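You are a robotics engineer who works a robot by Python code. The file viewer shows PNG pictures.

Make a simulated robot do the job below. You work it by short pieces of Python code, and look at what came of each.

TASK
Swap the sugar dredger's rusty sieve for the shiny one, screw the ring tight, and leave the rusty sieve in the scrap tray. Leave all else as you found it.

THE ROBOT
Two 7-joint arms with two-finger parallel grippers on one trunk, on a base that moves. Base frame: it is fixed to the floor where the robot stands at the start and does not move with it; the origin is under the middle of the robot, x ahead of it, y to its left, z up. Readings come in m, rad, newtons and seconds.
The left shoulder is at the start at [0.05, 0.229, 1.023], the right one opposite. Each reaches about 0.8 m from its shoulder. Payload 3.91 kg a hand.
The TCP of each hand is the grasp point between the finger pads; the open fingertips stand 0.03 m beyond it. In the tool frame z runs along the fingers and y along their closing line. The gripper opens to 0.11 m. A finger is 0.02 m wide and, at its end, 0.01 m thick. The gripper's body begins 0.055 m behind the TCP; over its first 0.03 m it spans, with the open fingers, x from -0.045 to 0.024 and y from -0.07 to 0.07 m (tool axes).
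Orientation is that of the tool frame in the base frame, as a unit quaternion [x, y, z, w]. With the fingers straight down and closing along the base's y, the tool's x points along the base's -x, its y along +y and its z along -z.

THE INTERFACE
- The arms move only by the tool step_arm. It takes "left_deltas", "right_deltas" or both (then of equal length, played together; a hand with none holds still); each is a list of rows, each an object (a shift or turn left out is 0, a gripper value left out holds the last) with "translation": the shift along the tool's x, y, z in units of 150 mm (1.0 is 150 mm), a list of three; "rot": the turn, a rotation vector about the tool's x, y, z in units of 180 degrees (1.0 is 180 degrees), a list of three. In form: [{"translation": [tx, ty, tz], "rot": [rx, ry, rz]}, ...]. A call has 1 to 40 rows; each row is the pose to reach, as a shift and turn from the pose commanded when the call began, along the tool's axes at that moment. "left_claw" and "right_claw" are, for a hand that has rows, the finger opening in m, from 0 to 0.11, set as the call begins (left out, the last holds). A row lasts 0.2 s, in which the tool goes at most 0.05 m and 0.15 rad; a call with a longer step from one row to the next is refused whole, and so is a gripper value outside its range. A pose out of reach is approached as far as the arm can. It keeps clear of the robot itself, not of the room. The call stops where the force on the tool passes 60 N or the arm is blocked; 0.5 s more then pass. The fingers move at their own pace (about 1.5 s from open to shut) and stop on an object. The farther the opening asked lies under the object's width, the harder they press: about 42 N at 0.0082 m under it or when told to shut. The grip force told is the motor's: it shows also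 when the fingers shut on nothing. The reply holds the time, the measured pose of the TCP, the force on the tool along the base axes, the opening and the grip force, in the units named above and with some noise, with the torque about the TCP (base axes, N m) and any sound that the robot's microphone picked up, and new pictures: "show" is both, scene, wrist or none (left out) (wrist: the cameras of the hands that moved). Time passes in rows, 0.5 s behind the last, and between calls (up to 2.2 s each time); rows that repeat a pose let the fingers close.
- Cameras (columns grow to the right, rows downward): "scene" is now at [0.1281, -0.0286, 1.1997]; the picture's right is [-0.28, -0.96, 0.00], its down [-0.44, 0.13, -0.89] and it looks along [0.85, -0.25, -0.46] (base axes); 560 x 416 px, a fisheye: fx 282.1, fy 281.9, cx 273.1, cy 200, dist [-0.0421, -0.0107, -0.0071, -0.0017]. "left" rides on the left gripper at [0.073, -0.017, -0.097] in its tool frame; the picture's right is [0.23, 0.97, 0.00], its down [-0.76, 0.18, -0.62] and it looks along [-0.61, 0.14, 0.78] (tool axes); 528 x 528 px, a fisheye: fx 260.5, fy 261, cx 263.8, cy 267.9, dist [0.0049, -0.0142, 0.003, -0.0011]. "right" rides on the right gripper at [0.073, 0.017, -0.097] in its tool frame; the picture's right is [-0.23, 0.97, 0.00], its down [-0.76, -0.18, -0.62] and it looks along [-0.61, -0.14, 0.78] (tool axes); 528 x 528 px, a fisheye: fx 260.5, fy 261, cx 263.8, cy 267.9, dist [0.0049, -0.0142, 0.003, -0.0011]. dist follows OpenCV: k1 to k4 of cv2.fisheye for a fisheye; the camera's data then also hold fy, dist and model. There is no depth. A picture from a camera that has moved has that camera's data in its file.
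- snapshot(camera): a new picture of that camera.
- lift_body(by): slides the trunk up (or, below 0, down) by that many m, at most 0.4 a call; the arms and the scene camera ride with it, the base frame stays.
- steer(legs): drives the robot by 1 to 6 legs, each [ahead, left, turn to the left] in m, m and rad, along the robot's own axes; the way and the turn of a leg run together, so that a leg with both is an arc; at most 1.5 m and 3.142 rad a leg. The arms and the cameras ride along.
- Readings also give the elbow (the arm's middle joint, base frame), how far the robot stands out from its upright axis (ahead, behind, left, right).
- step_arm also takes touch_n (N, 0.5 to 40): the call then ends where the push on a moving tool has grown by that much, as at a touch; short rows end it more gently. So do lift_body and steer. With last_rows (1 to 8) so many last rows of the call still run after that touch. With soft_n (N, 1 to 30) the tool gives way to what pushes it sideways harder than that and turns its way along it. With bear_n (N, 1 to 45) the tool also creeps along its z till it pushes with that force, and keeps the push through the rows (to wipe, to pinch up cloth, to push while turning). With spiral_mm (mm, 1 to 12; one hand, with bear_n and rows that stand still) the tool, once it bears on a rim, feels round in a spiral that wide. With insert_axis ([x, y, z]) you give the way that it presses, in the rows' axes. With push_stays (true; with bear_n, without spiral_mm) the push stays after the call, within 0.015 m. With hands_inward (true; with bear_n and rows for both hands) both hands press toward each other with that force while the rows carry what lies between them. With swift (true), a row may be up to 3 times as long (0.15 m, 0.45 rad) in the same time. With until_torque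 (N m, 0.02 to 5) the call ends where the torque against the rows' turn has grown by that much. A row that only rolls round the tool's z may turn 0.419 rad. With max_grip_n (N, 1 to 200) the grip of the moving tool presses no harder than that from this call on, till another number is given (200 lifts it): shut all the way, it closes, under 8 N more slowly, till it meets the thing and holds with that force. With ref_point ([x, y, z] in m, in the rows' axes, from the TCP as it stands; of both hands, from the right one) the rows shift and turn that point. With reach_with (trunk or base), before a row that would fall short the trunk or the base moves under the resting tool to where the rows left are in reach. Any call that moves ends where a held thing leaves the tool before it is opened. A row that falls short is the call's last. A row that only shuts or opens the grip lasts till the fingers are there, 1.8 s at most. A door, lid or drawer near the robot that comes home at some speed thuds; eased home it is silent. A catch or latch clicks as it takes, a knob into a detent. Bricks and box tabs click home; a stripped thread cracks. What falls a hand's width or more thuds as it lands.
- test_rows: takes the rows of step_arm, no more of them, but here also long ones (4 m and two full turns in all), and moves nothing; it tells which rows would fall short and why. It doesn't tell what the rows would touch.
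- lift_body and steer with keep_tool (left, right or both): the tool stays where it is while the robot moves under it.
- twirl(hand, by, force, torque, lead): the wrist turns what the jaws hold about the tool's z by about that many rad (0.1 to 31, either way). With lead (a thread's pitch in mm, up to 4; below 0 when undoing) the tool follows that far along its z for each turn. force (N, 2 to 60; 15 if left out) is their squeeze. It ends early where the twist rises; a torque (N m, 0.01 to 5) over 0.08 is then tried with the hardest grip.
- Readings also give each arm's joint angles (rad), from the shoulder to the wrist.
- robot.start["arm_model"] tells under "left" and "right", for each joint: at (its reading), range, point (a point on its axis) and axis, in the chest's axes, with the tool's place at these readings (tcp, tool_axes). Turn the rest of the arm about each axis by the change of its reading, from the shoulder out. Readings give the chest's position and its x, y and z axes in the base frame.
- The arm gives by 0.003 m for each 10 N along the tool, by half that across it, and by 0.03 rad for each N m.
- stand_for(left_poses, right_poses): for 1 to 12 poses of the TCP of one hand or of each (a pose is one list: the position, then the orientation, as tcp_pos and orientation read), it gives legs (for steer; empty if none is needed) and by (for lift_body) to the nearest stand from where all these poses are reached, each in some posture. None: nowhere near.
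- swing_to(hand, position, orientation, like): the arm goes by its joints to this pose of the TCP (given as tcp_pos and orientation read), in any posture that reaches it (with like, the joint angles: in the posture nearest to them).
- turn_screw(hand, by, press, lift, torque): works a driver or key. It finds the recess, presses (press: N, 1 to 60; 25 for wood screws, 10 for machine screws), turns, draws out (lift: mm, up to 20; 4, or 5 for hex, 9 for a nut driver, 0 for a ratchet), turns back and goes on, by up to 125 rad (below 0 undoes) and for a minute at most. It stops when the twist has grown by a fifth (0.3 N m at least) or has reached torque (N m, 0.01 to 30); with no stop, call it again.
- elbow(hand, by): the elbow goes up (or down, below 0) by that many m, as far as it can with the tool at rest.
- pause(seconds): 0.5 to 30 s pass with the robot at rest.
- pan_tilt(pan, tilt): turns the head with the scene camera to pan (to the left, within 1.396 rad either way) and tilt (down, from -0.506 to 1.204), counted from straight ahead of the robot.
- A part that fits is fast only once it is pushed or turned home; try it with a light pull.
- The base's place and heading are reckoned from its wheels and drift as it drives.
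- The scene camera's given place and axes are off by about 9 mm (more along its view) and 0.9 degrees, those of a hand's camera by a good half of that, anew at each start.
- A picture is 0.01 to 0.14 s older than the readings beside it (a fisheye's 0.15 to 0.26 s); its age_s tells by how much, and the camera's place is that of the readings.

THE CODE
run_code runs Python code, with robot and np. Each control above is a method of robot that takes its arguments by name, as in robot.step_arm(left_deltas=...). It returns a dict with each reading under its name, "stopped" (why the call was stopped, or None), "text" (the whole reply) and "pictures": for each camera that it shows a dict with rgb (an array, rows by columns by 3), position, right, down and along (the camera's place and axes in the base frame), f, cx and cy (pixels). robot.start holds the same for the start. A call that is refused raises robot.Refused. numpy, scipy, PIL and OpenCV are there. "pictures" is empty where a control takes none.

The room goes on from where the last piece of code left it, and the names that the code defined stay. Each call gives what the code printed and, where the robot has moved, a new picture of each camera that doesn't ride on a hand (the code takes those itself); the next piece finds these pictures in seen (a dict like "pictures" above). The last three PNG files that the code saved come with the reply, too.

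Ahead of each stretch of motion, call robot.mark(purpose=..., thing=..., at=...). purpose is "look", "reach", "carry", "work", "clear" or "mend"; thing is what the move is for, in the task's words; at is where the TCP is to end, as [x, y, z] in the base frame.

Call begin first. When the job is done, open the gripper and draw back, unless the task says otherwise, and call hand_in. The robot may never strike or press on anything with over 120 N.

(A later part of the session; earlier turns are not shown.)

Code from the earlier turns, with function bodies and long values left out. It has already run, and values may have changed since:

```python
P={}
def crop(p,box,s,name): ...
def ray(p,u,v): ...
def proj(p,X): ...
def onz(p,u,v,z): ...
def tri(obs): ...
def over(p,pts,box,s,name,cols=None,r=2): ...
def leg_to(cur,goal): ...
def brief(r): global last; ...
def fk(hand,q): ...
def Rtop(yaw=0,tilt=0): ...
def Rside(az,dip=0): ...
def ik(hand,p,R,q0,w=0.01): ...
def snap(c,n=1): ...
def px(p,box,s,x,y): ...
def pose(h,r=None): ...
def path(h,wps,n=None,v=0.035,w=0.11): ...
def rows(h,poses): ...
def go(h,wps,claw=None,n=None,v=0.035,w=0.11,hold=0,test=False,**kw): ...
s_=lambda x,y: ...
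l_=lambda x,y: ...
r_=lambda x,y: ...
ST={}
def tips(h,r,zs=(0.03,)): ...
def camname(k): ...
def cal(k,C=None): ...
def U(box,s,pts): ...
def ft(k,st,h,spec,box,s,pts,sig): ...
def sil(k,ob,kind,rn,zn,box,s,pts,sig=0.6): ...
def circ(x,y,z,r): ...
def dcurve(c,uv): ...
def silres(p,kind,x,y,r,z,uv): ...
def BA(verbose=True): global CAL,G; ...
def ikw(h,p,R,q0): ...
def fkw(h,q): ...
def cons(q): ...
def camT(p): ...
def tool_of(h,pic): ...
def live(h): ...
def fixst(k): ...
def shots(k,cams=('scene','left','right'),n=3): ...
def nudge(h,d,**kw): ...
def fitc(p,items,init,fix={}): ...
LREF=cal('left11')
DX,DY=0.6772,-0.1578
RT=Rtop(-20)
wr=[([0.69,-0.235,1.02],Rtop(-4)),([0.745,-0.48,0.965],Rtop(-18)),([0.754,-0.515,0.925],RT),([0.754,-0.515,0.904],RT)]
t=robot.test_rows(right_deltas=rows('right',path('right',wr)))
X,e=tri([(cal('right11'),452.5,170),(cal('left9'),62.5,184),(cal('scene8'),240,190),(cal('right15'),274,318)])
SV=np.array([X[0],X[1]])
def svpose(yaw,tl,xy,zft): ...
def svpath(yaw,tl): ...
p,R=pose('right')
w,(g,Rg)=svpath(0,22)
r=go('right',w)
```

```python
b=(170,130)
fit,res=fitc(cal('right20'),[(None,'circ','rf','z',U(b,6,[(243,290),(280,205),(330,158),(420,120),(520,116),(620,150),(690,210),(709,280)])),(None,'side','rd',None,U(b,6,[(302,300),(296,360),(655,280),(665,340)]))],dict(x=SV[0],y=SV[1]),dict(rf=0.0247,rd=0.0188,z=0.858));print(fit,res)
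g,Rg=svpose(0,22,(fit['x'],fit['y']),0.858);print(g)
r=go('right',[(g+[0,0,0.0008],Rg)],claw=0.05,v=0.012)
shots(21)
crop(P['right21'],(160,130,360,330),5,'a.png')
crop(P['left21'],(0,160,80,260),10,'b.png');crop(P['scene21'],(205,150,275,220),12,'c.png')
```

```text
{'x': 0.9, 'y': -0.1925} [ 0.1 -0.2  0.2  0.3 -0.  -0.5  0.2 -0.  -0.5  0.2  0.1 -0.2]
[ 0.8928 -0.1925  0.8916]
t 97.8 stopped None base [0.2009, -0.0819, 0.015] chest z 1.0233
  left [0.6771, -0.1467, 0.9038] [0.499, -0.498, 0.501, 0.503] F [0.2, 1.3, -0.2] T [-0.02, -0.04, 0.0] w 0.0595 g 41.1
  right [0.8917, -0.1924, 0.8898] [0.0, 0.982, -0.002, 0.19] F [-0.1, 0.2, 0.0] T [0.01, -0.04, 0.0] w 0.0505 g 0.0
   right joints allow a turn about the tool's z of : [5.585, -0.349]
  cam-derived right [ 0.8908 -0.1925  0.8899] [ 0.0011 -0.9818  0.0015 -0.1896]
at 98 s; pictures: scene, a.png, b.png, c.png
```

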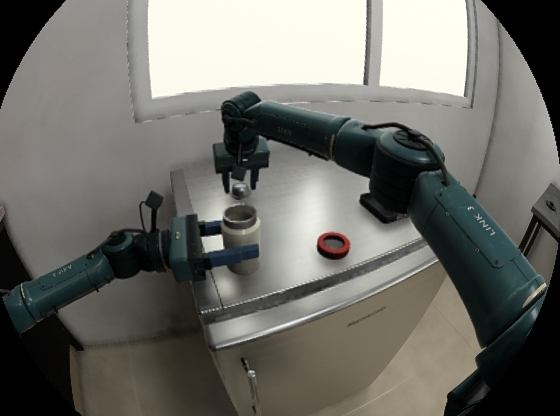

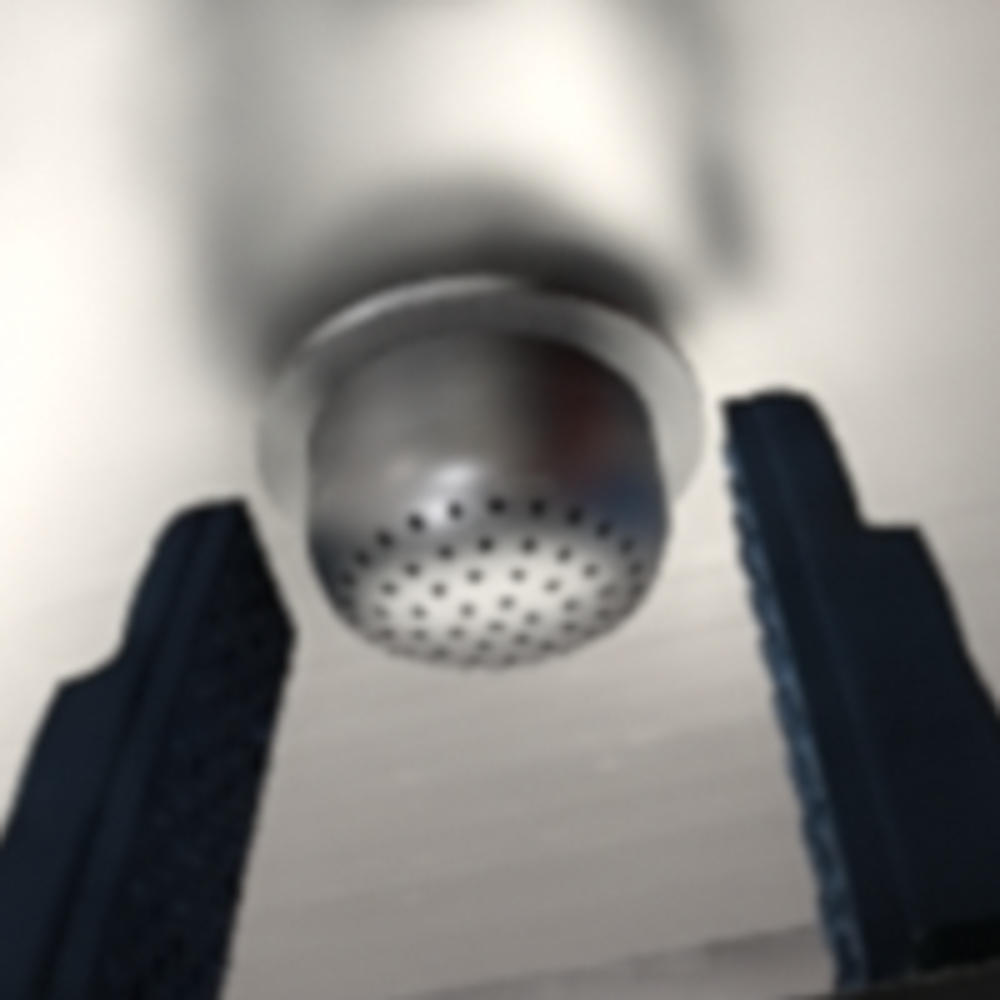

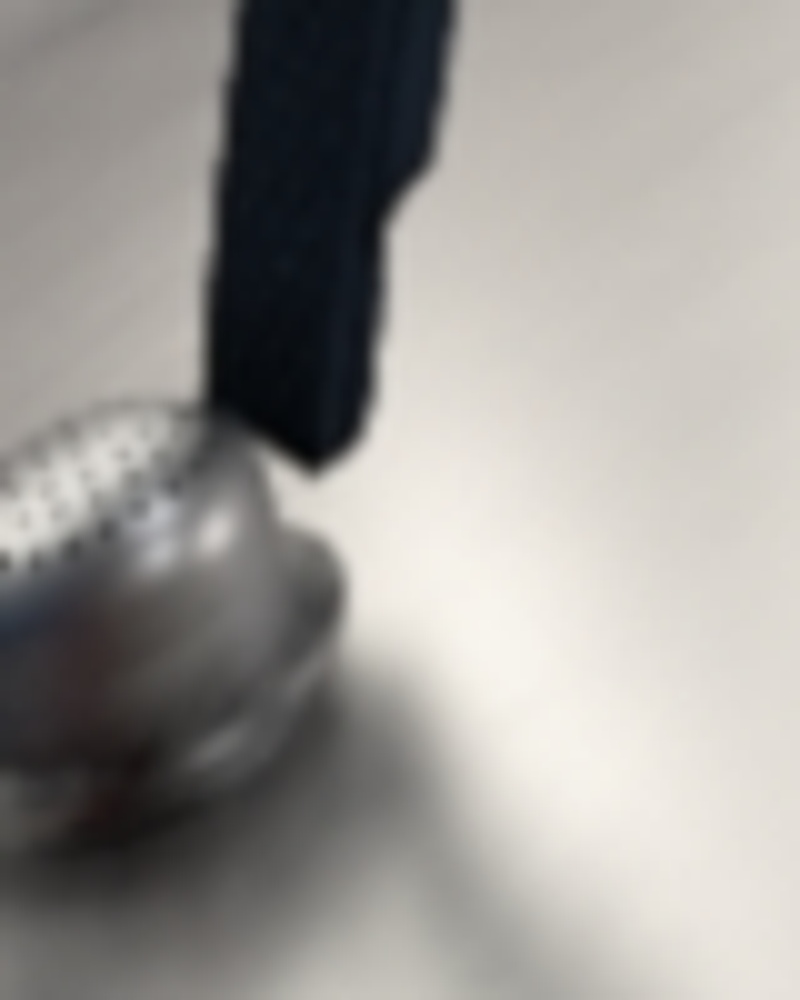

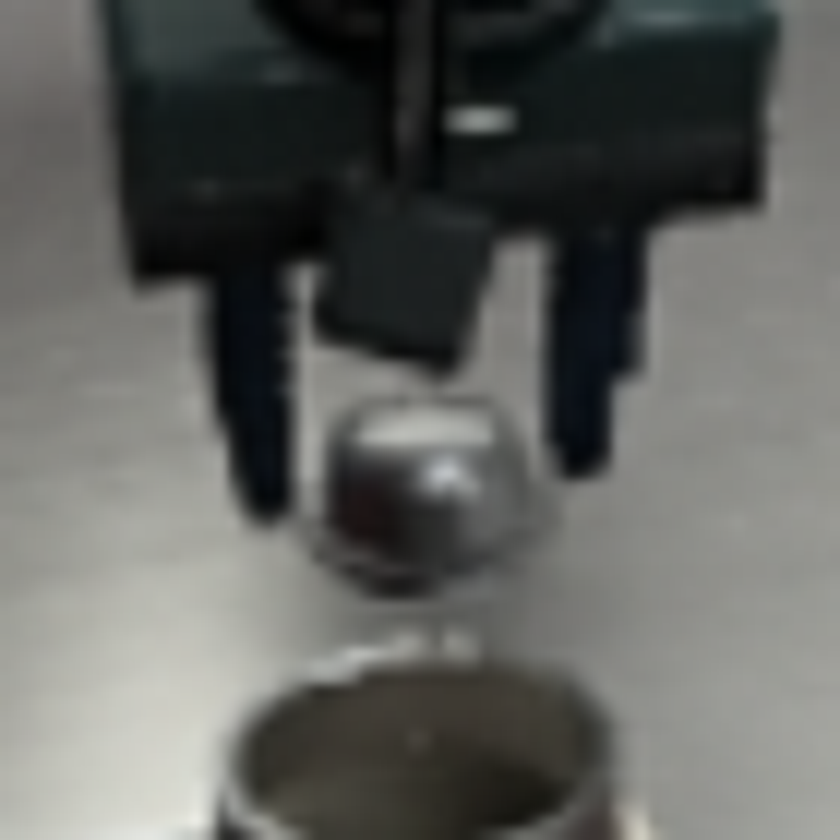

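```python
b=(160,130)
items=[(None,'circ','rf','z',U(b,5,[(257,440),(272,500),(285,368),(340,322),(420,291),(500,284),(600,304),(670,352),(704,420),(690,480)])),(None,'side','rd',None,U(b,5,[(309,460),(307,530),(657,440),(668,500)]))]
print(fitc(cal('right21'),items,dict(x=SV[0],y=SV[1],z=.858),dict(rf=0.0247,rd=0.0188)))
print(fitc(cal('right21'),items+[(LREF,'circ','rf','z',U((0,160),10,[(305,532),(343,585),(325,650)]))],dict(x=SV[0],y=SV[1],z=.858),dict(rf=0.0247,rd=0.0188)))
print(np.array(tips('right',ST[21]))[[0,1,4,5]])
print(tri([px(LREF,(0,160),10,316,478),px(cal('right21'),b,5,246,499)]))
# the same fit on the rusty one, as a check of the scale
print(fitc(cal('right16'),[(None,'circ','rf','z',U(b,5,[(284,470),(300,545),(310,385),(400,310),(500,286),(600,300),(690,362),(715,555)]))],dict(x=DX,y=DY,z=.955),dict(rf=0.0247)))
```

```text
({'x': 0.8997, 'y': -0.1932, 'z': 0.8542}, array([-0.5, -0.1,  0.2,  0.4,  0.4,  0.1, -0.3, -1. , -0.2,  0.4, -0. ,
        0.2,  0.4,  0.4]))
({'x': 0.8978, 'y': -0.1929, 'z': 0.8566}, array([-1.4, -1.6, -0. ,  0.6,  0.8,  0.5, -0.1, -1.1, -1.1, -0.9, -0.8,
       -0.6, -0.1, -0.2,  3.3,  0.7, -1.5]))
[[ 0.8927 -0.2179  0.8584]
 [ 0.9113 -0.2178  0.8659]
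 [ 0.8927 -0.1674  0.8583]
 [ 0.9112 -0.1673  0.8657]]
(array([ 0.8826, -0.2128,  0.8693]), [0.000711673405970363, 0.0007116734059705245])
({'x': 0.6787, 'y': -0.1565, 'z': 0.9541}, array([ 0.2, -0.3,  0.4, -0.2, -0.4,  0.1,  0.2, -0.1]))
at 98 s; pictures: none, as the robot has not moved
```

```python
r=robot.step_arm(right_deltas=[{}],right_claw=0.0,max_grip_n=20);brief(r)
shots(22,n=2)
p,R=pose('right');pm=(p+ST[22]['right_tcp_pos'])/2
off=pm-np.array([0.899,pm[1],0.8565])   # TCP from the centre of the flange top
seat=np.array([DX,DY,0.9555])+off;print(off,seat)
if abs(r['right_gripper_width']-0.0376)<0.002:
    robot.mark(purpose="carry",thing="shiny sieve",at=seat.tolist())
    wr=[(p+[0,0,0.04],Rg),([0.86,-0.188,1.0],Rg),([0.76,-0.17,1.035],Rg),(seat+[0.005,0,0.03],Rg),(seat+[0,0,0.014],Rg)]
    t=robot.test_rows(right_deltas=rows('right',path('right',wr)));print(t['text'])
    if 'every row' in t['text']: r=go('right',wr)
    shots(23)
    crop(P['right23'],(160,130,360,330),5,'a.png');crop(P['left23'],(200,40,380,220),6,'b.png');crop(P['scene23'],(205,165,275,245),12,'c.png')
```

```text
t 99.1 stopped None base [0.2009, -0.0819, 0.015] chest z 1.0233
  left [0.6771, -0.1467, 0.9038] [0.499, -0.497, 0.502, 0.502] F [0.5, 0.0, -0.1] T [-0.05, -0.01, 0.03] w 0.0595 g 41.5
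  right [0.892, -0.192, 0.8899] [-0.001, 0.982, -0.002, 0.19] F [0.4, 0.0, 0.0] T [0.0, -0.01, 0.02] w 0.0372 g 20.6
   left_mean force : [-0.18, 0.14, -0.01]
   right_mean force : [-0.11, 0.19, 0.13]
   right joints allow a turn about the tool's z of : [5.585, -0.349]
  cam-derived right [ 0.8911 -0.1921  0.89  ] [ 0.0011 -0.9818  0.0016 -0.1899]
[-0.0074  0.      0.0334] [ 0.6698 -0.1578  0.9889]
every row is in reach
t 102.2 stopped None base [0.2009, -0.0819, 0.015] chest z 1.023
  left [0.6771, -0.1466, 0.9038] [0.499, -0.498, 0.501, 0.502] F [0.3, -0.4, -0.8] T [-0.03, -0.03, 0.06] w 0.0595 g 41.7
  right [0.6698, -0.1604, 1.0018] [0.001, 0.981, 0.001, 0.191] F [0.2, -0.6, 0.5] T [0.0, 0.0, -0.04] w 0.0372 g 20.0
   right joints allow a turn about the tool's z of : [4.887, -1.047]
  cam-derived right [ 0.6702 -0.1608  1.0009] [ 0.001  -0.9815 -0.0015 -0.1915]
at 102 s; pictures: scene, a.png, b.png, c.png
```

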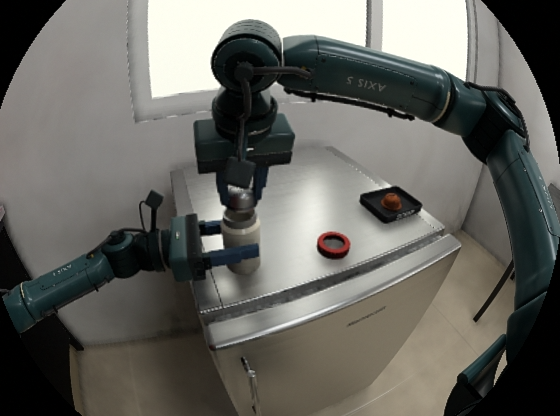

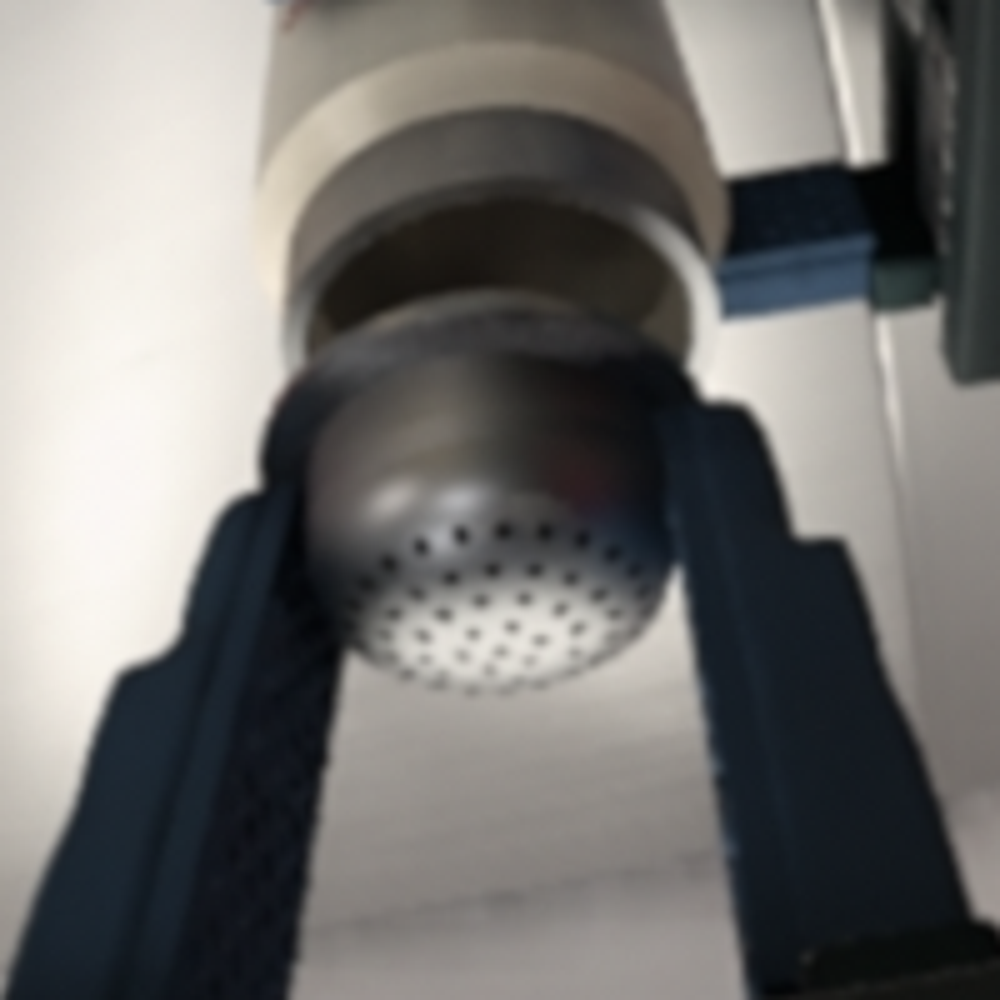

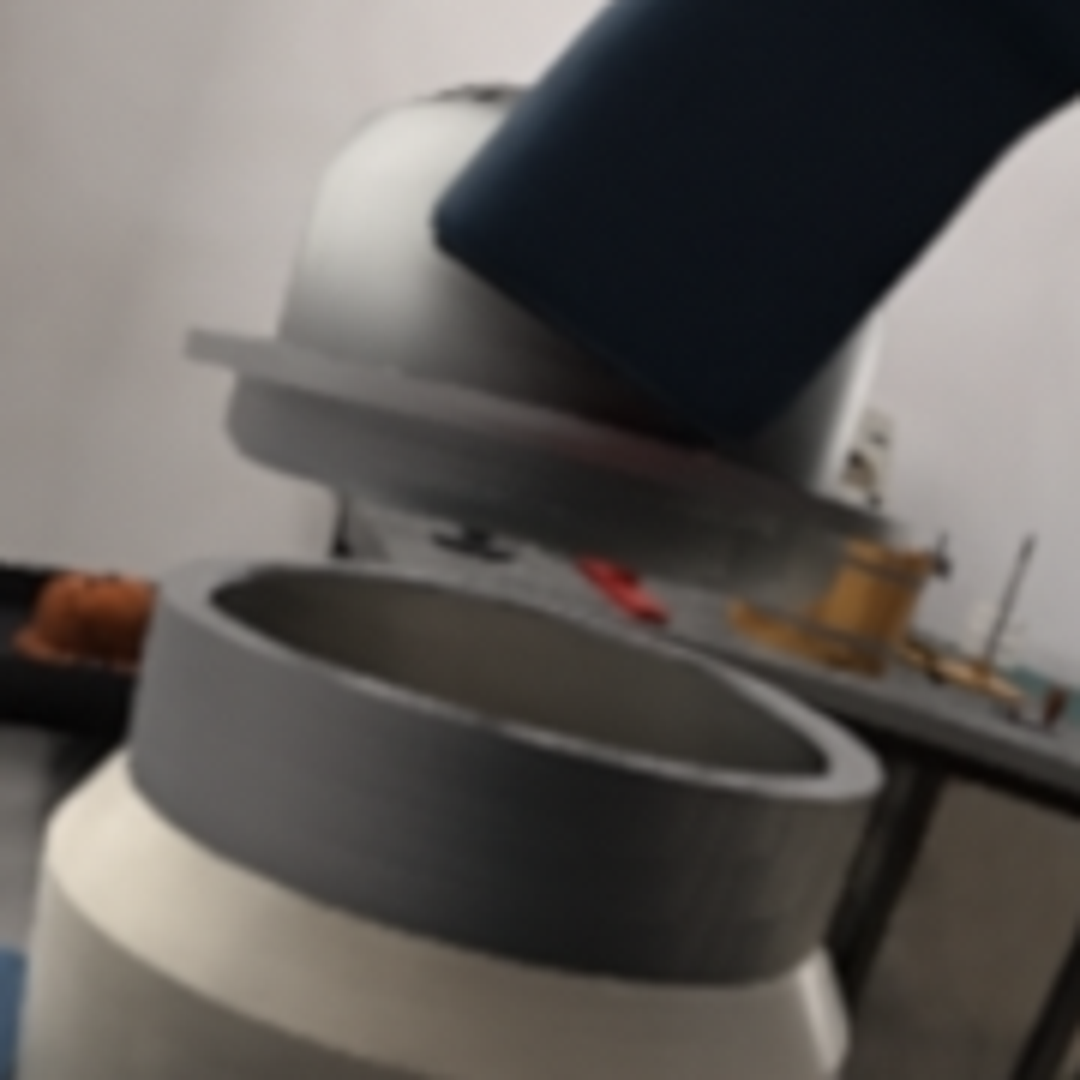

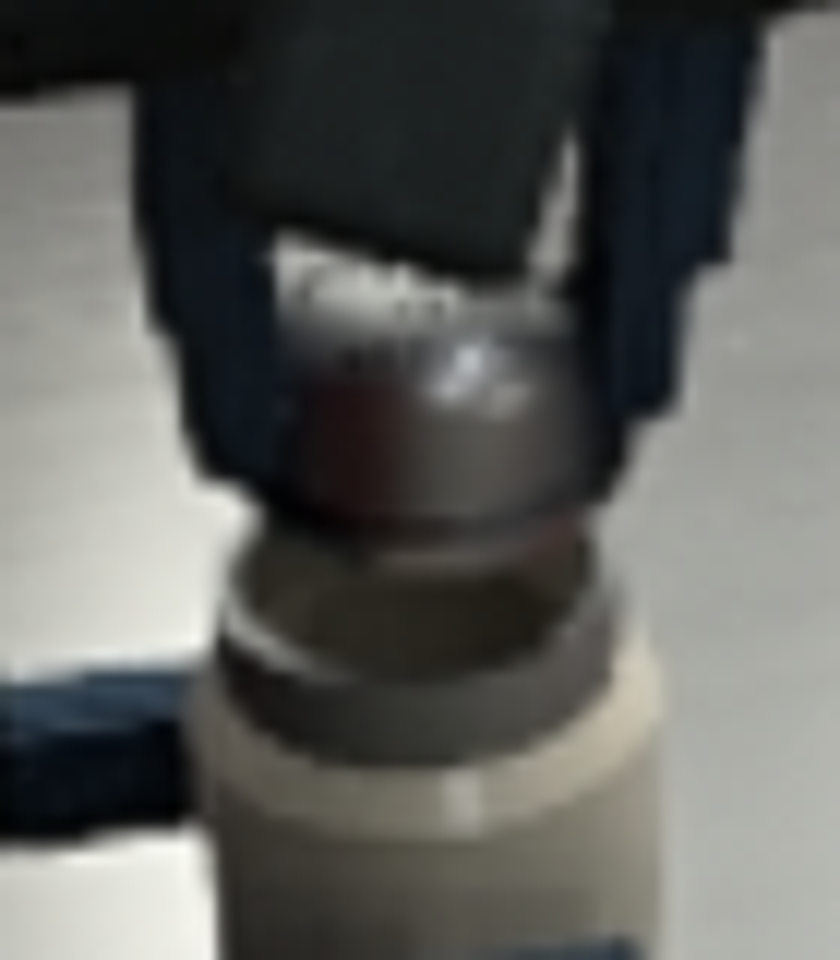

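```python
bl=(200,40);br=(160,130);R23=cal('right23')
def ony(p,uv,y):
    o,d=ray(p,*uv);return o+d*(y-o[1])/d[1]
# neck in left and right views
nL=fitc(LREF,[(None,'circ','ri','z',U(bl,6,[(211,598),(300,655),(450,706),(600,746),(750,771),(824,765),(760,707),(620,635),(450,585),(300,568)]))],dict(x=DX,ri=.022,z=.9536),dict(y=G['e_y']));print('neck L',nL)
nR=fitc(R23,[(None,'circ','ri','z',U(br,5,[(305,340),(330,278),(400,225),(500,198),(600,212),(665,260),(692,330)])),(None,'circ','rn','znb',U(br,5,[(310,205),(390,132),(500,105),(600,122),(680,195)]))],dict(x=DX,y=DY),dict(ri=nL[0]['ri'],z=.9536,rn=.025,znb=.9412));print('neck R',nR)
sR=fitc(R23,[(None,'circ','rf','z',U(br,5,[(262,460),(285,395),(350,340),(420,310),(500,300),(600,318),(680,370)])),(None,'side','rd',None,U(br,5,[(304,510),(306,550),(676,530),(668,470)]))],dict(x=DX,y=DY),dict(rf=.0247,rd=.0188,z=.969));print('sieve R',sR)
ys=G['e_y']+sR[0]['y']-nR[0]['y']
print('sieve L',fitc(LREF,[(None,'side','rd',None,U(bl,6,[(281,325),(300,255),(840,475),(868,390)]))],dict(x=DX,y=ys),dict(rd=.0188)))
print('rusty L',fitc(LREF,[(None,'side','rd',None,U((160,0),4,[(394,300),(408,250),(779,410),(795,360)])),(None,'side','rs',None,U((160,0),4,[(358,355),(778,475)]))],dict(x=DX,y=ys,rs=.021),dict(rd=.0188)))
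print([ony(LREF,uv,ys) for uv in U(bl,6,[(190,327),(184,356),(232,442),(892,522),(800,487),(400,370),(600,420)])])
print([ony(LREF,uv,DY) for uv in U((160,0),4,[(328,314),(324,332),(356,394),(827,455),(823,472),(765,505)])])
def enh(p,box,s,name,lo=40,hi=190):
    a=np.clip((p['rgb'].astype(float)-lo)/(hi-lo),0,1)*255;crop(a.astype(np.uint8),box,s,name)
enh(snap('left',8),(215,70,375,180),8,'a.png')
crop(P['right22'],(160,130,360,330),5,'b.png')
```

```text
neck L ({'x': 0.6778, 'ri': 0.0214, 'z': 0.9535}, array([-0.2,  0.1,  0.1,  0.1, -0.1,  0.2, -1.4,  0.3,  0.8,  0.5]))
neck R ({'x': 0.6758, 'y': -0.1573}, array([ 1. ,  0.8,  0.4,  0.7,  0.8,  0.2,  0.7, -1.7, -0.7, -0.3, -0.1,
       -1.2]))
sieve R ({'x': 0.6781, 'y': -0.1607}, array([-1.6, -0.7, -0.1,  0.6,  0.6, -0.1, -0.9,  1. ,  0.6, -0.2,  0.5]))
sieve L ({'x': 0.6797, 'y': -0.1602}, array([ 0.2, -0.2, -0. ,  0. ]))
rusty L ({'x': 0.677, 'y': -0.1576, 'rs': 0.0207}, array([ 0. , -0.2,  0.1,  0.1,  0.2, -0.2]))
[array([ 0.7045, -0.1612,  0.9708]), array([ 0.7045, -0.1612,  0.9687]), array([ 0.7001, -0.1612,  0.9633]), array([ 0.6552, -0.1612,  0.9699]), array([ 0.6623, -0.1612,  0.9701]), array([ 0.6903, -0.1612,  0.9706]), array([ 0.6767, -0.1612,  0.9706])]
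[array([ 0.7016, -0.1578,  0.978 ]), array([ 0.7016, -0.1578,  0.9761]), array([ 0.6972, -0.1578,  0.9705]), array([ 0.6508, -0.1578,  0.9782]), array([ 0.6506, -0.1578,  0.9763]), array([ 0.6554, -0.1578,  0.9707])]
at 102 s; pictures: a.png, b.png
```

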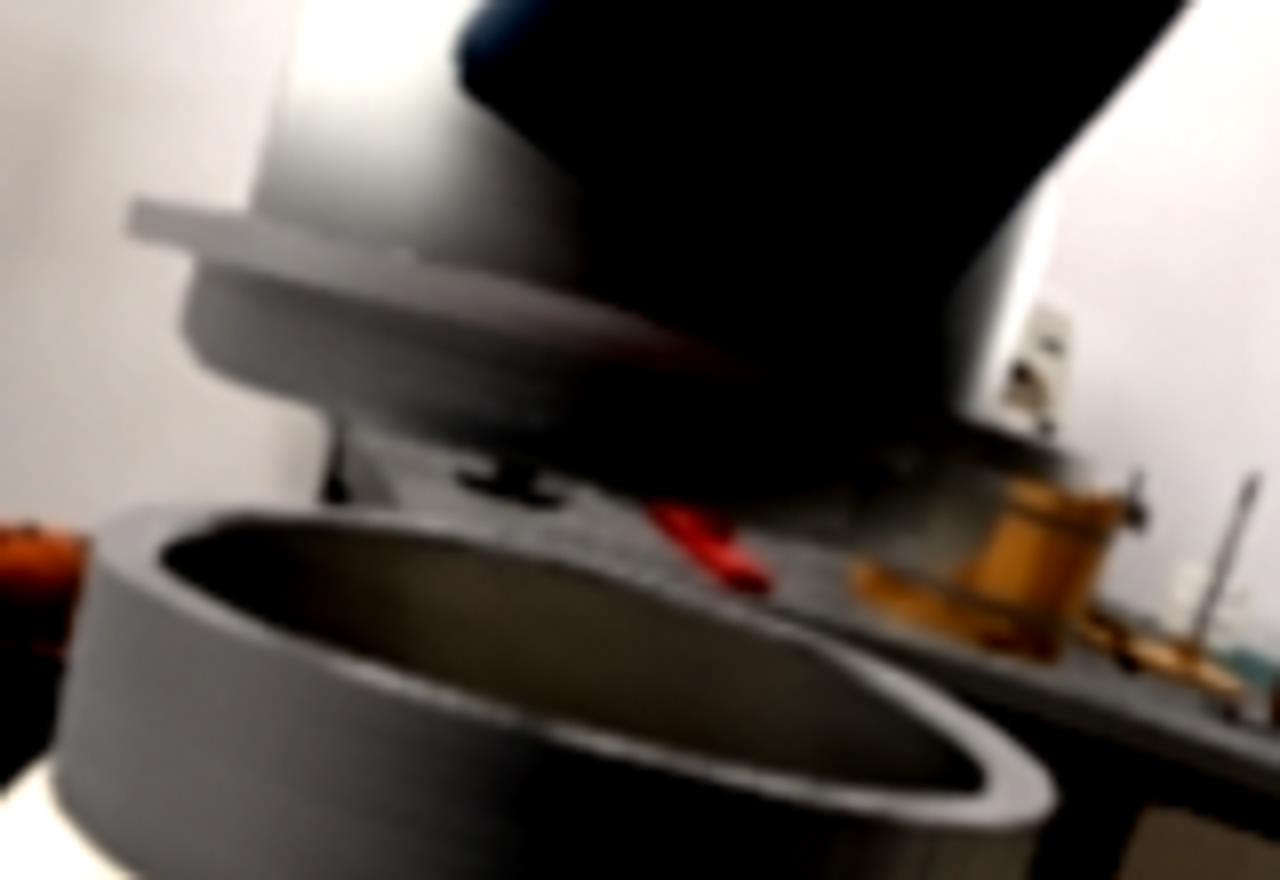

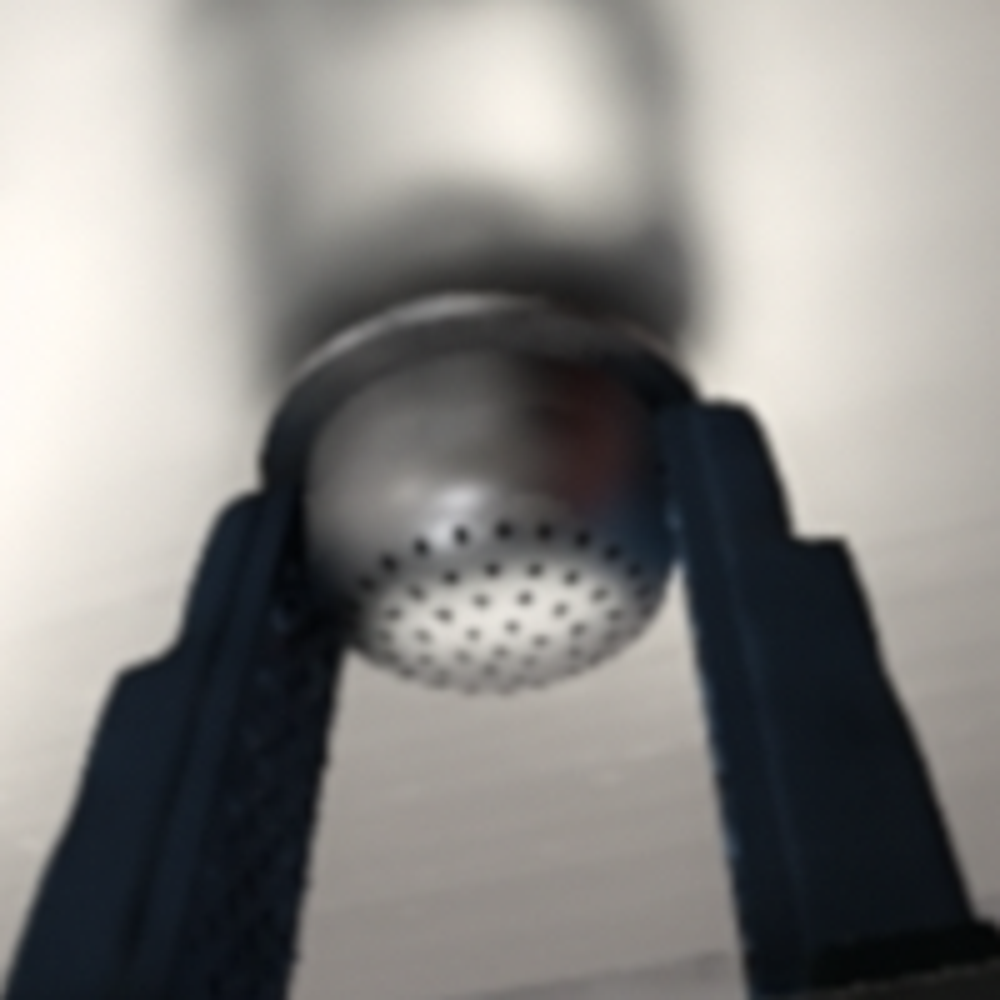

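```python
r=nudge('right',[-0.0019,0.0028,-0.0065],n=3)
shots(24,n=4)
crop(P['right24'],(160,130,360,330),5,'a.png');crop(P['left24'],(200,40,380,220),6,'b.png');crop(P['scene24'],(205,165,275,245),12,'c.png')
```

```text
t 103.1 stopped None base [0.2009, -0.0819, 0.015] chest z 1.0229
  left [0.6771, -0.1466, 0.9038] [0.498, -0.498, 0.501, 0.503] F [-0.1, 1.0, -0.3] T [-0.02, -0.02, 0.02] w 0.0595 g 41.9
  right [0.6676, -0.157, 0.9958] [0.001, 0.981, 0.002, 0.191] F [-0.2, -0.1, -0.4] T [0.02, 0.02, 0.0] w 0.0372 g 19.8
   right joints allow a turn about the tool's z of : [4.712, -1.047]
  cam-derived right [ 0.6664 -0.1564  0.9963] [ 0.0007 -0.9815 -0.0018 -0.1914]
at 103 s; pictures: scene, a.png, b.png, c.png
```

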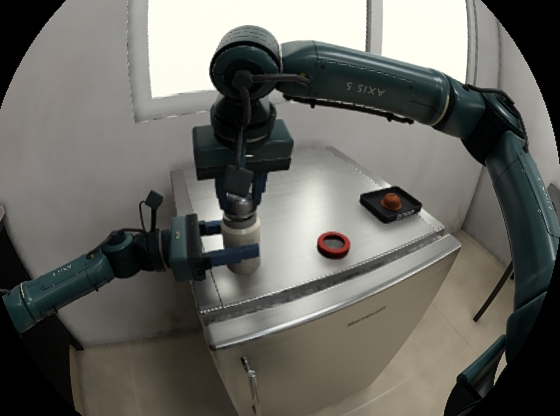

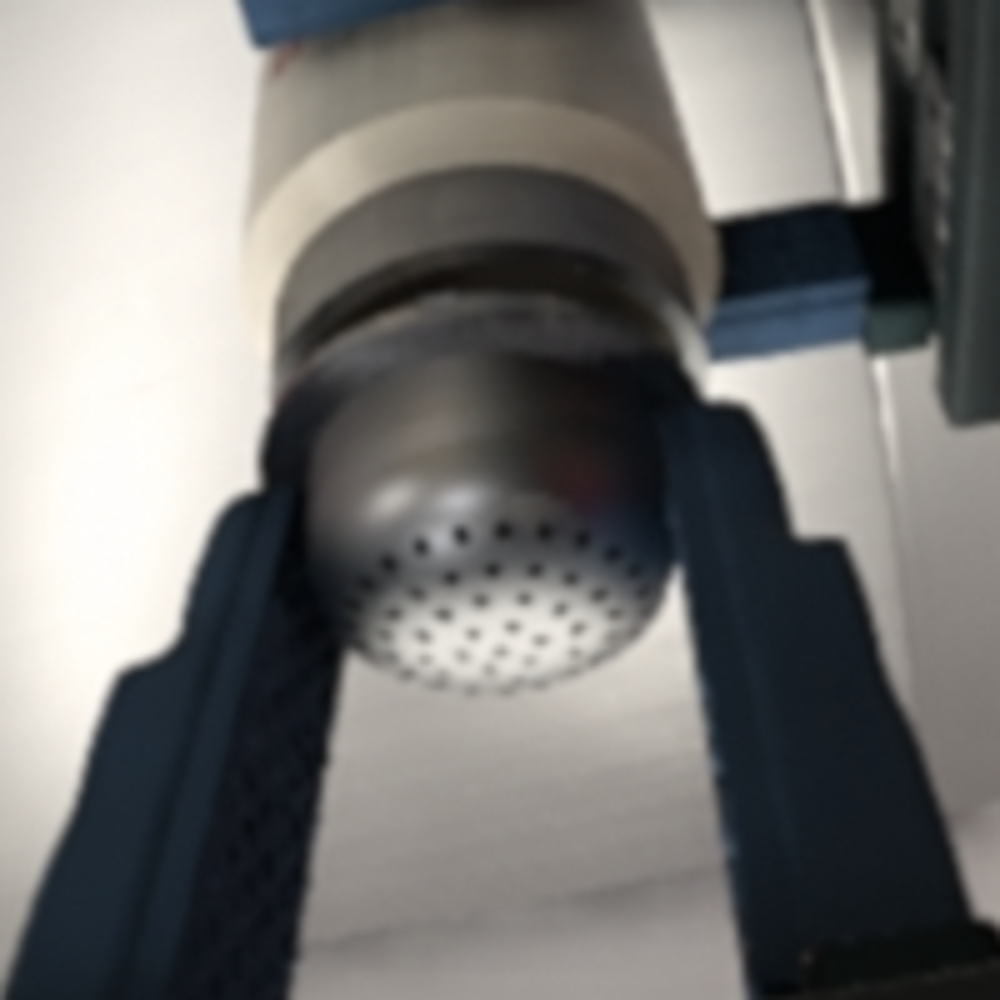

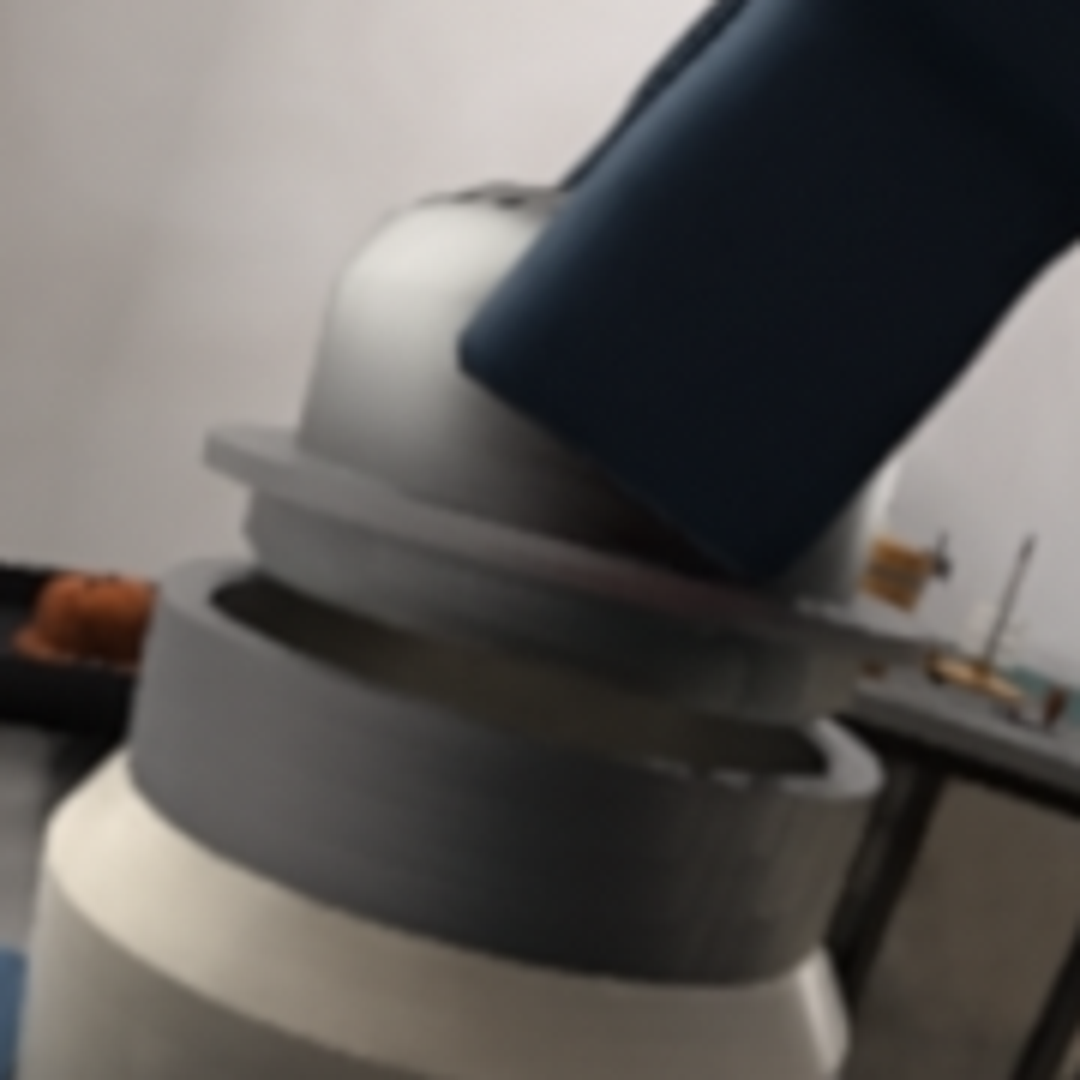

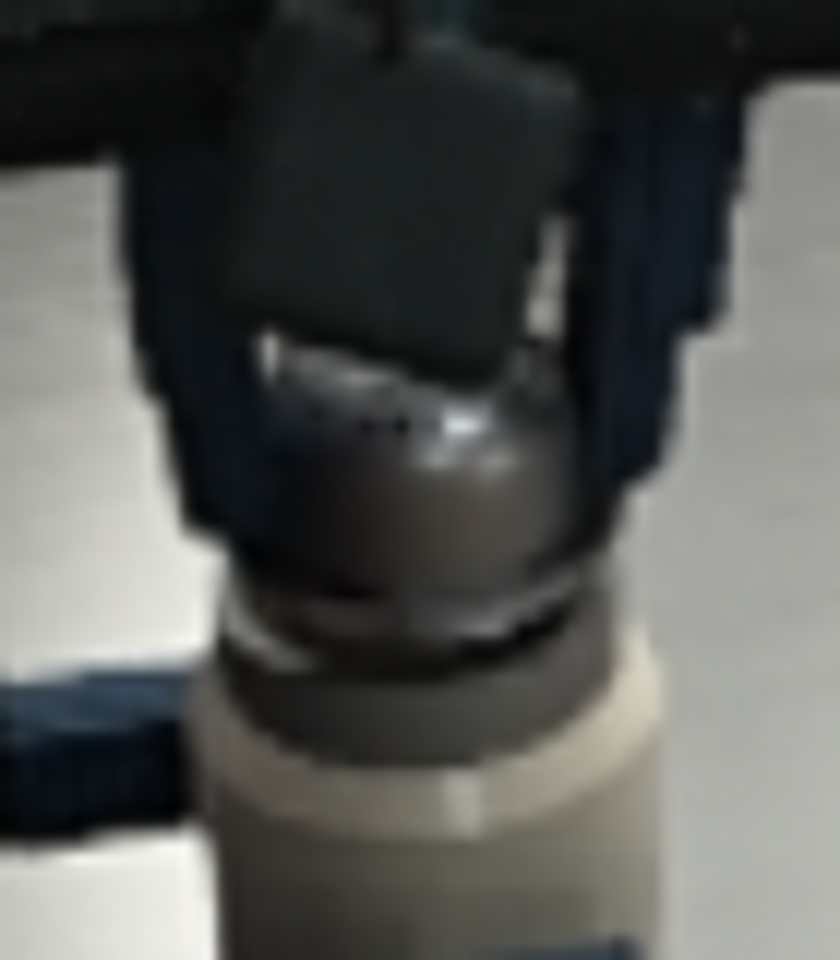

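```python
R24=cal('right24')
sL=fitc(LREF,[(None,'side','rd',None,U(bl,6,[(300,430),(316,360),(858,580),(888,500)])),(None,'side','rs',None,U(bl,6,[(248,505),(855,680)]))],dict(x=DX,y=DY),dict(rd=.0188,rs=.0207));print(sL)
nR=fitc(R24,[(None,'circ','rn','znb',U(br,5,[(295,268),(380,195),(500,165),(600,184),(672,250)])),(None,'side','rn',None,U(br,5,[(276,350),(700,330)]))],dict(x=DX,y=DY),dict(rn=.025,znb=.9412));print('neck R',nR)
sR=fitc(R24,[(None,'circ','rf','z',U(br,5,[(262,460),(285,395),(350,340),(420,310),(500,300),(600,318),(680,370)])),(None,'side','rd',None,U(br,5,[(304,510),(306,550),(676,530),(668,470)]))],dict(x=DX,y=DY),dict(rf=.0247,rd=.0188,z=.9635));print('sieve R',sR)
print(ony(LREF,U(bl,6,[(208,432)])[0],DY))
dx=float(np.clip(0.6775-sL[0]['x'],-0.001,0.001));dy=float(np.clip(0.5*(-0.1578-sL[0]['y'])+0.5*(nR[0]['y']-sR[0]['y']),-0.001,0.001));print(dx,dy)
p,R=pose('right')
ps=[(p+[dx,dy,-z],R) for z in np.arange(0.0015,0.0121,0.0015)]
r=robot.step_arm(right_deltas=rows('right',ps),touch_n=3);brief(r)
shots(25,n=4)
crop(P['right25'],(160,130,360,330),5,'a.png');crop(P['left25'],(200,40,380,220),6,'b.png');crop(P['left14'],(200,40,380,220),6,'c.png')
```

```text
({'x': 0.677, 'y': -0.1578}, array([-0.3, -0.2, -0.2,  0.3,  0.5, -0.1]))
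neck R ({'x': 0.6769, 'y': -0.1551}, array([-0.4, -0.3,  0.5,  0.6, -0.8, -0.4, -0.5]))
sieve R ({'x': 0.6751, 'y': -0.1565}, array([-1.4, -0.7, -0.2,  0.5,  0.5, -0.1, -0.7,  1.2,  0.8,  0.1,  0.8]))
[ 0.7015 -0.1578  0.964 ]
0.0004999999999999449 0.0007000000000000062
t 105.3 stopped stopped in row 8 (right hand): the force on the tool changed by as much as was asked; the commanded pose now lies on the row's line, as far along as the tool got base [0.2009, -0.0819, 0.015] chest z 1.0229
  left [0.6771, -0.1467, 0.9038] [0.499, -0.498, 0.501, 0.503] F [0.4, 0.6, 0.2] T [-0.02, -0.03, 0.02] w 0.0595 g 41.6
  right [0.6679, -0.1567, 0.988] [0.001, 0.981, 0.002, 0.191] F [-0.7, 0.0, -0.1] T [-0.01, 0.02, 0.0] w 0.0372 g 20.3
   right joints allow a turn about the tool's z of : [4.712, -1.047]
   stopped in row 8 (right hand) : the force on the tool changed by as much as was asked; the commanded pose now lies on the row's line, as far along as the tool got
  cam-derived right [ 0.6683 -0.157   0.9883] [ 0.0008 -0.9815 -0.0013 -0.1916]
at 105 s; pictures: scene, a.png, b.png, c.png
```

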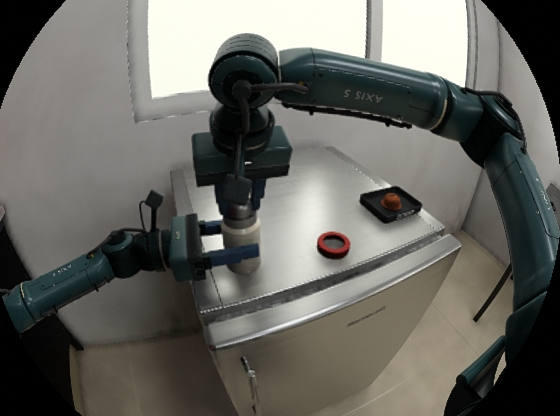

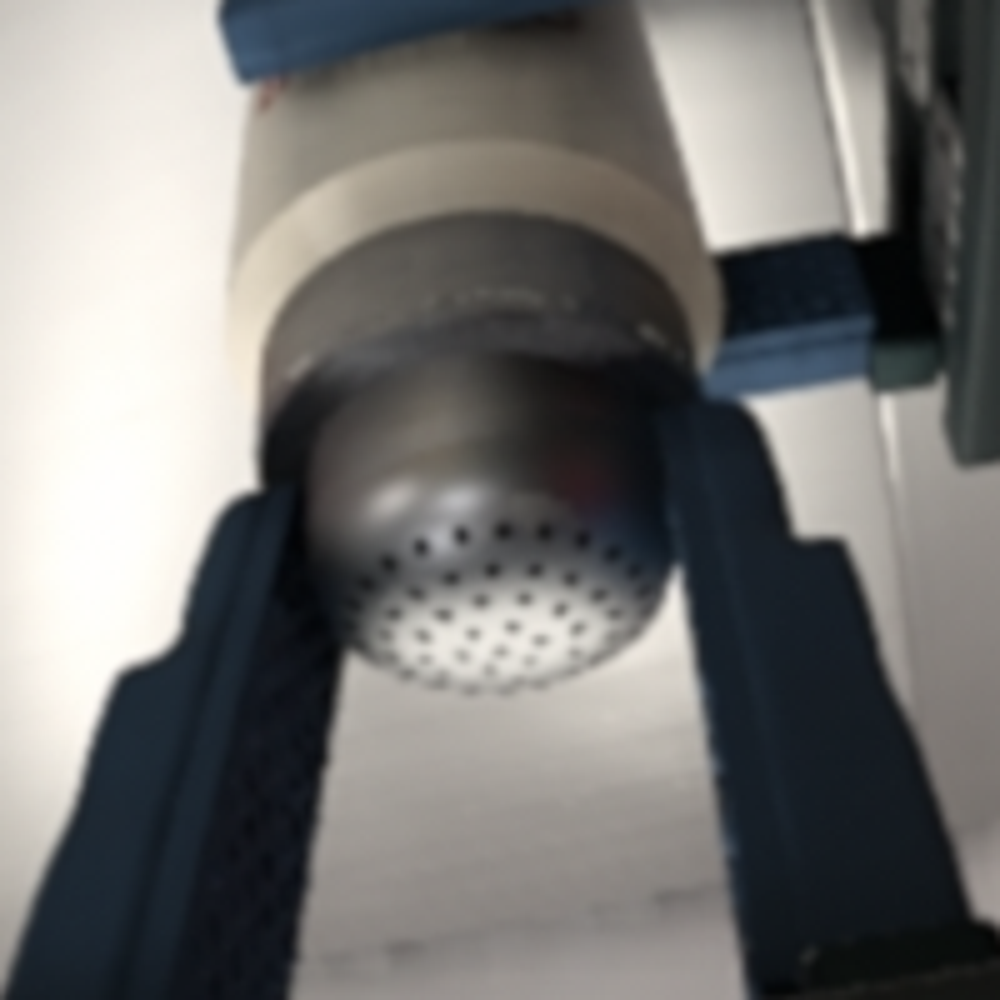

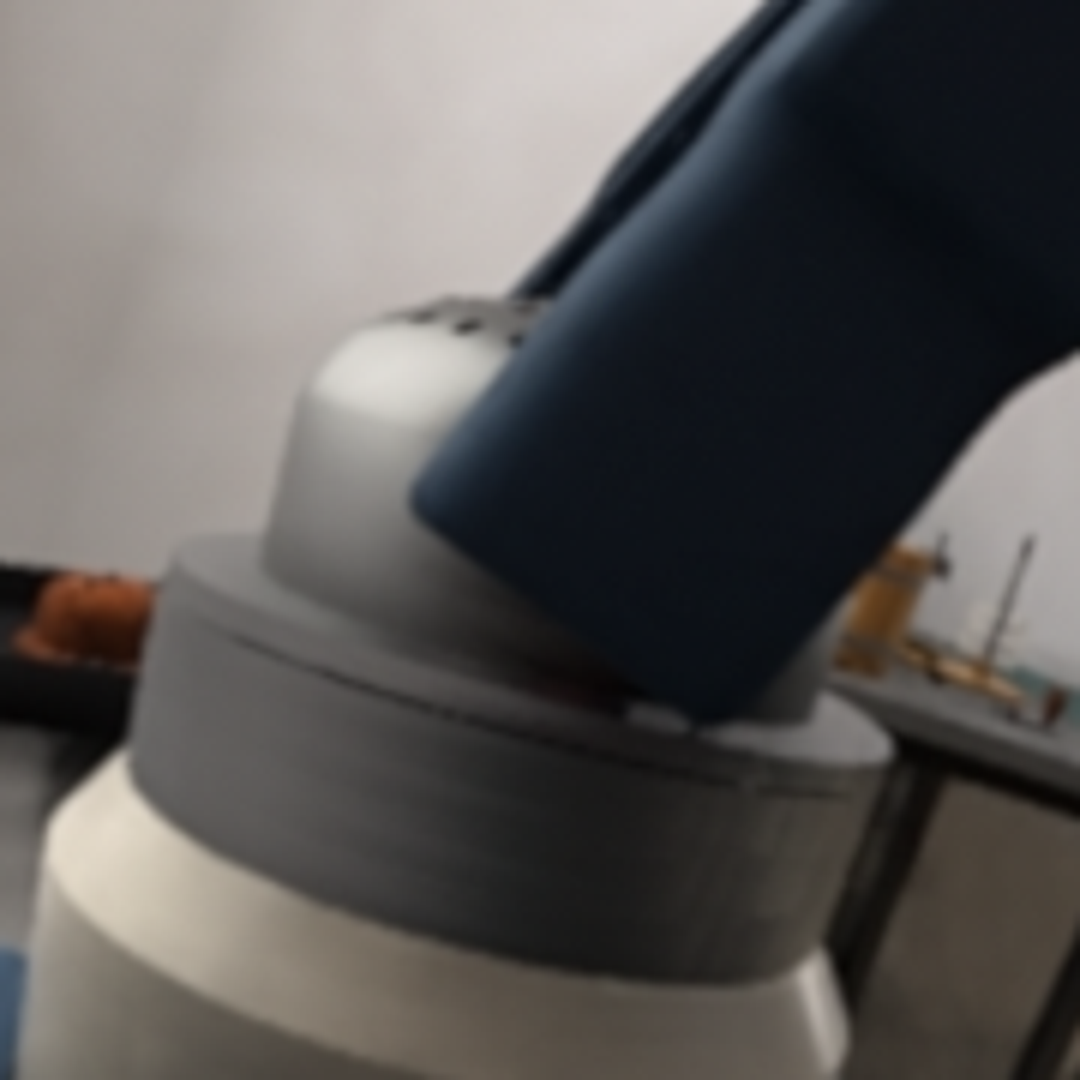

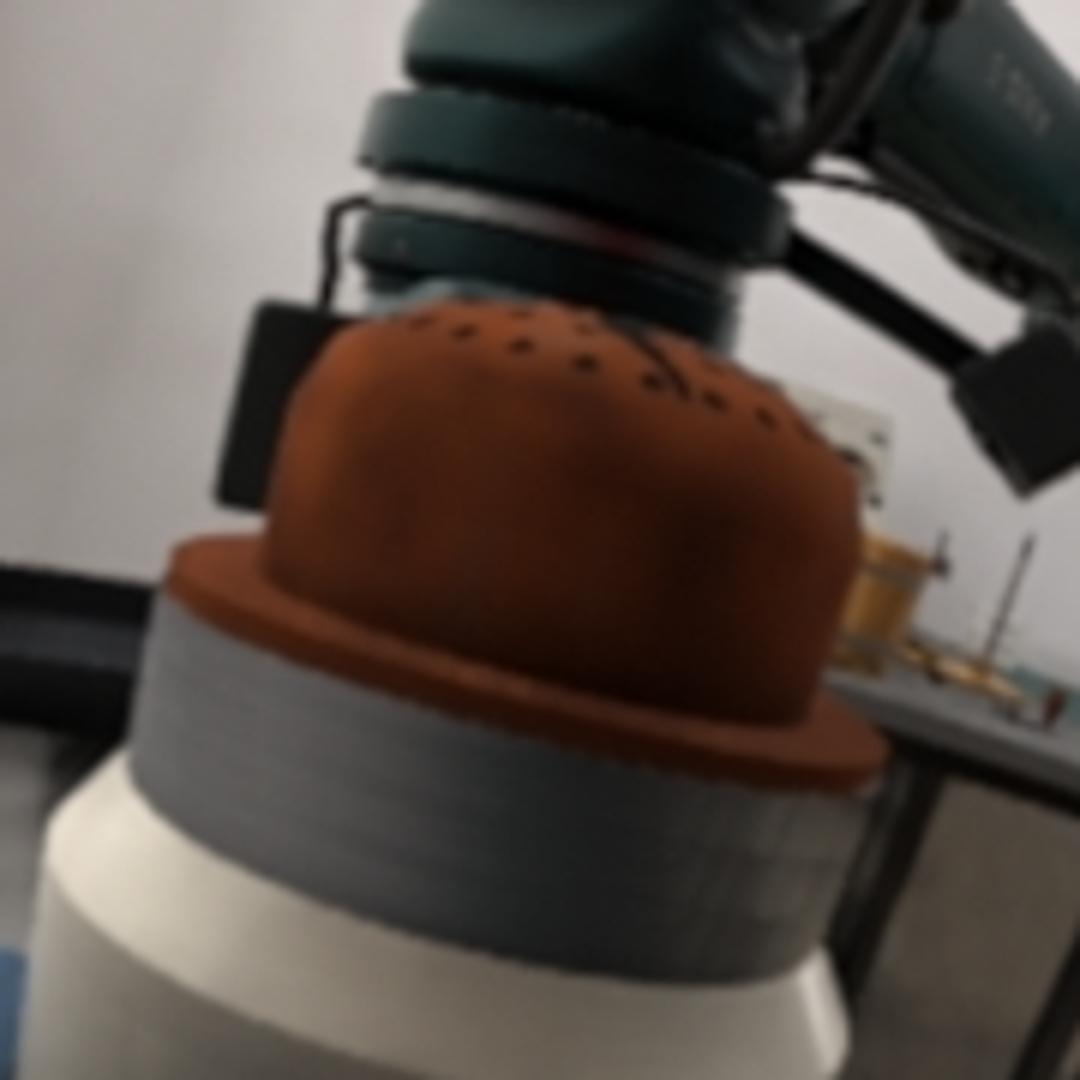

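```python
p,R=pose('right')
robot.mark(purpose="clear",thing="shiny sieve",at=(p+[0,0,0.04]).tolist())
r=robot.step_arm(right_deltas=[{}],right_claw=0.052);brief(r)
p,R=pose('right');RP=Rtop(5);rg_=np.array([0.669,-0.3203,0.882])
robot.mark(purpose="reach",thing="ring",at=rg_.tolist())
wr=[(p+[0,0,0.028],R),(p+[0,-0.012,0.044],Rtop(0,18)),([0.669,-0.265,1.02],Rtop(3,5)),(rg_+[0,0,0.07],RP),(rg_+[0,0,0.025],RP)]
r=go('right',wr,claw=0.074)
shots(26)
over(cal('right26'),list(circ(rg_[0],rg_[1],0.8645,0.0292)[::6]),(160,130,360,330),5,'a.png');crop(P['left26'],(200,40,380,220),6,'b.png')
```

```text
t 105.9 stopped None base [0.2009, -0.0819, 0.015] chest z 1.0229
  left [0.6771, -0.1467, 0.9038] [0.499, -0.497, 0.502, 0.503] F [0.8, 0.9, -0.2] T [-0.02, -0.04, -0.04] w 0.0595 g 42.0
  right [0.6679, -0.1567, 0.988] [0.001, 0.981, 0.002, 0.191] F [0.2, 0.6, 0.3] T [-0.01, -0.02, -0.01] w 0.0521 g 0.0
   left_mean force : [0.23, 0.18, 0.07]
   right_mean force : [0.08, -0.47, 0.53]
   right joints allow a turn about the tool's z of : [4.712, -1.047]
t 108.6 stopped None base [0.2009, -0.0819, 0.015] chest z 1.023
  left [0.6771, -0.1466, 0.9038] [0.499, -0.498, 0.501, 0.502] F [-0.3, 0.5, -0.1] T [0.01, -0.03, 0.0] w 0.0595 g 42.2
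  right [0.6706, -0.3192, 0.9088] [-0.045, 0.999, -0.003, 0.002] F [0.3, -0.4, -0.2] T [0.01, 0.0, -0.03] w 0.0745 g 0.1
   right joints allow a turn about the tool's z of : [5.411, -0.524]
  cam-derived right [ 0.6702 -0.3194  0.9085] [ 0.046  -0.9989  0.0035 -0.0006]
at 109 s; pictures: scene, a.png, b.png
```

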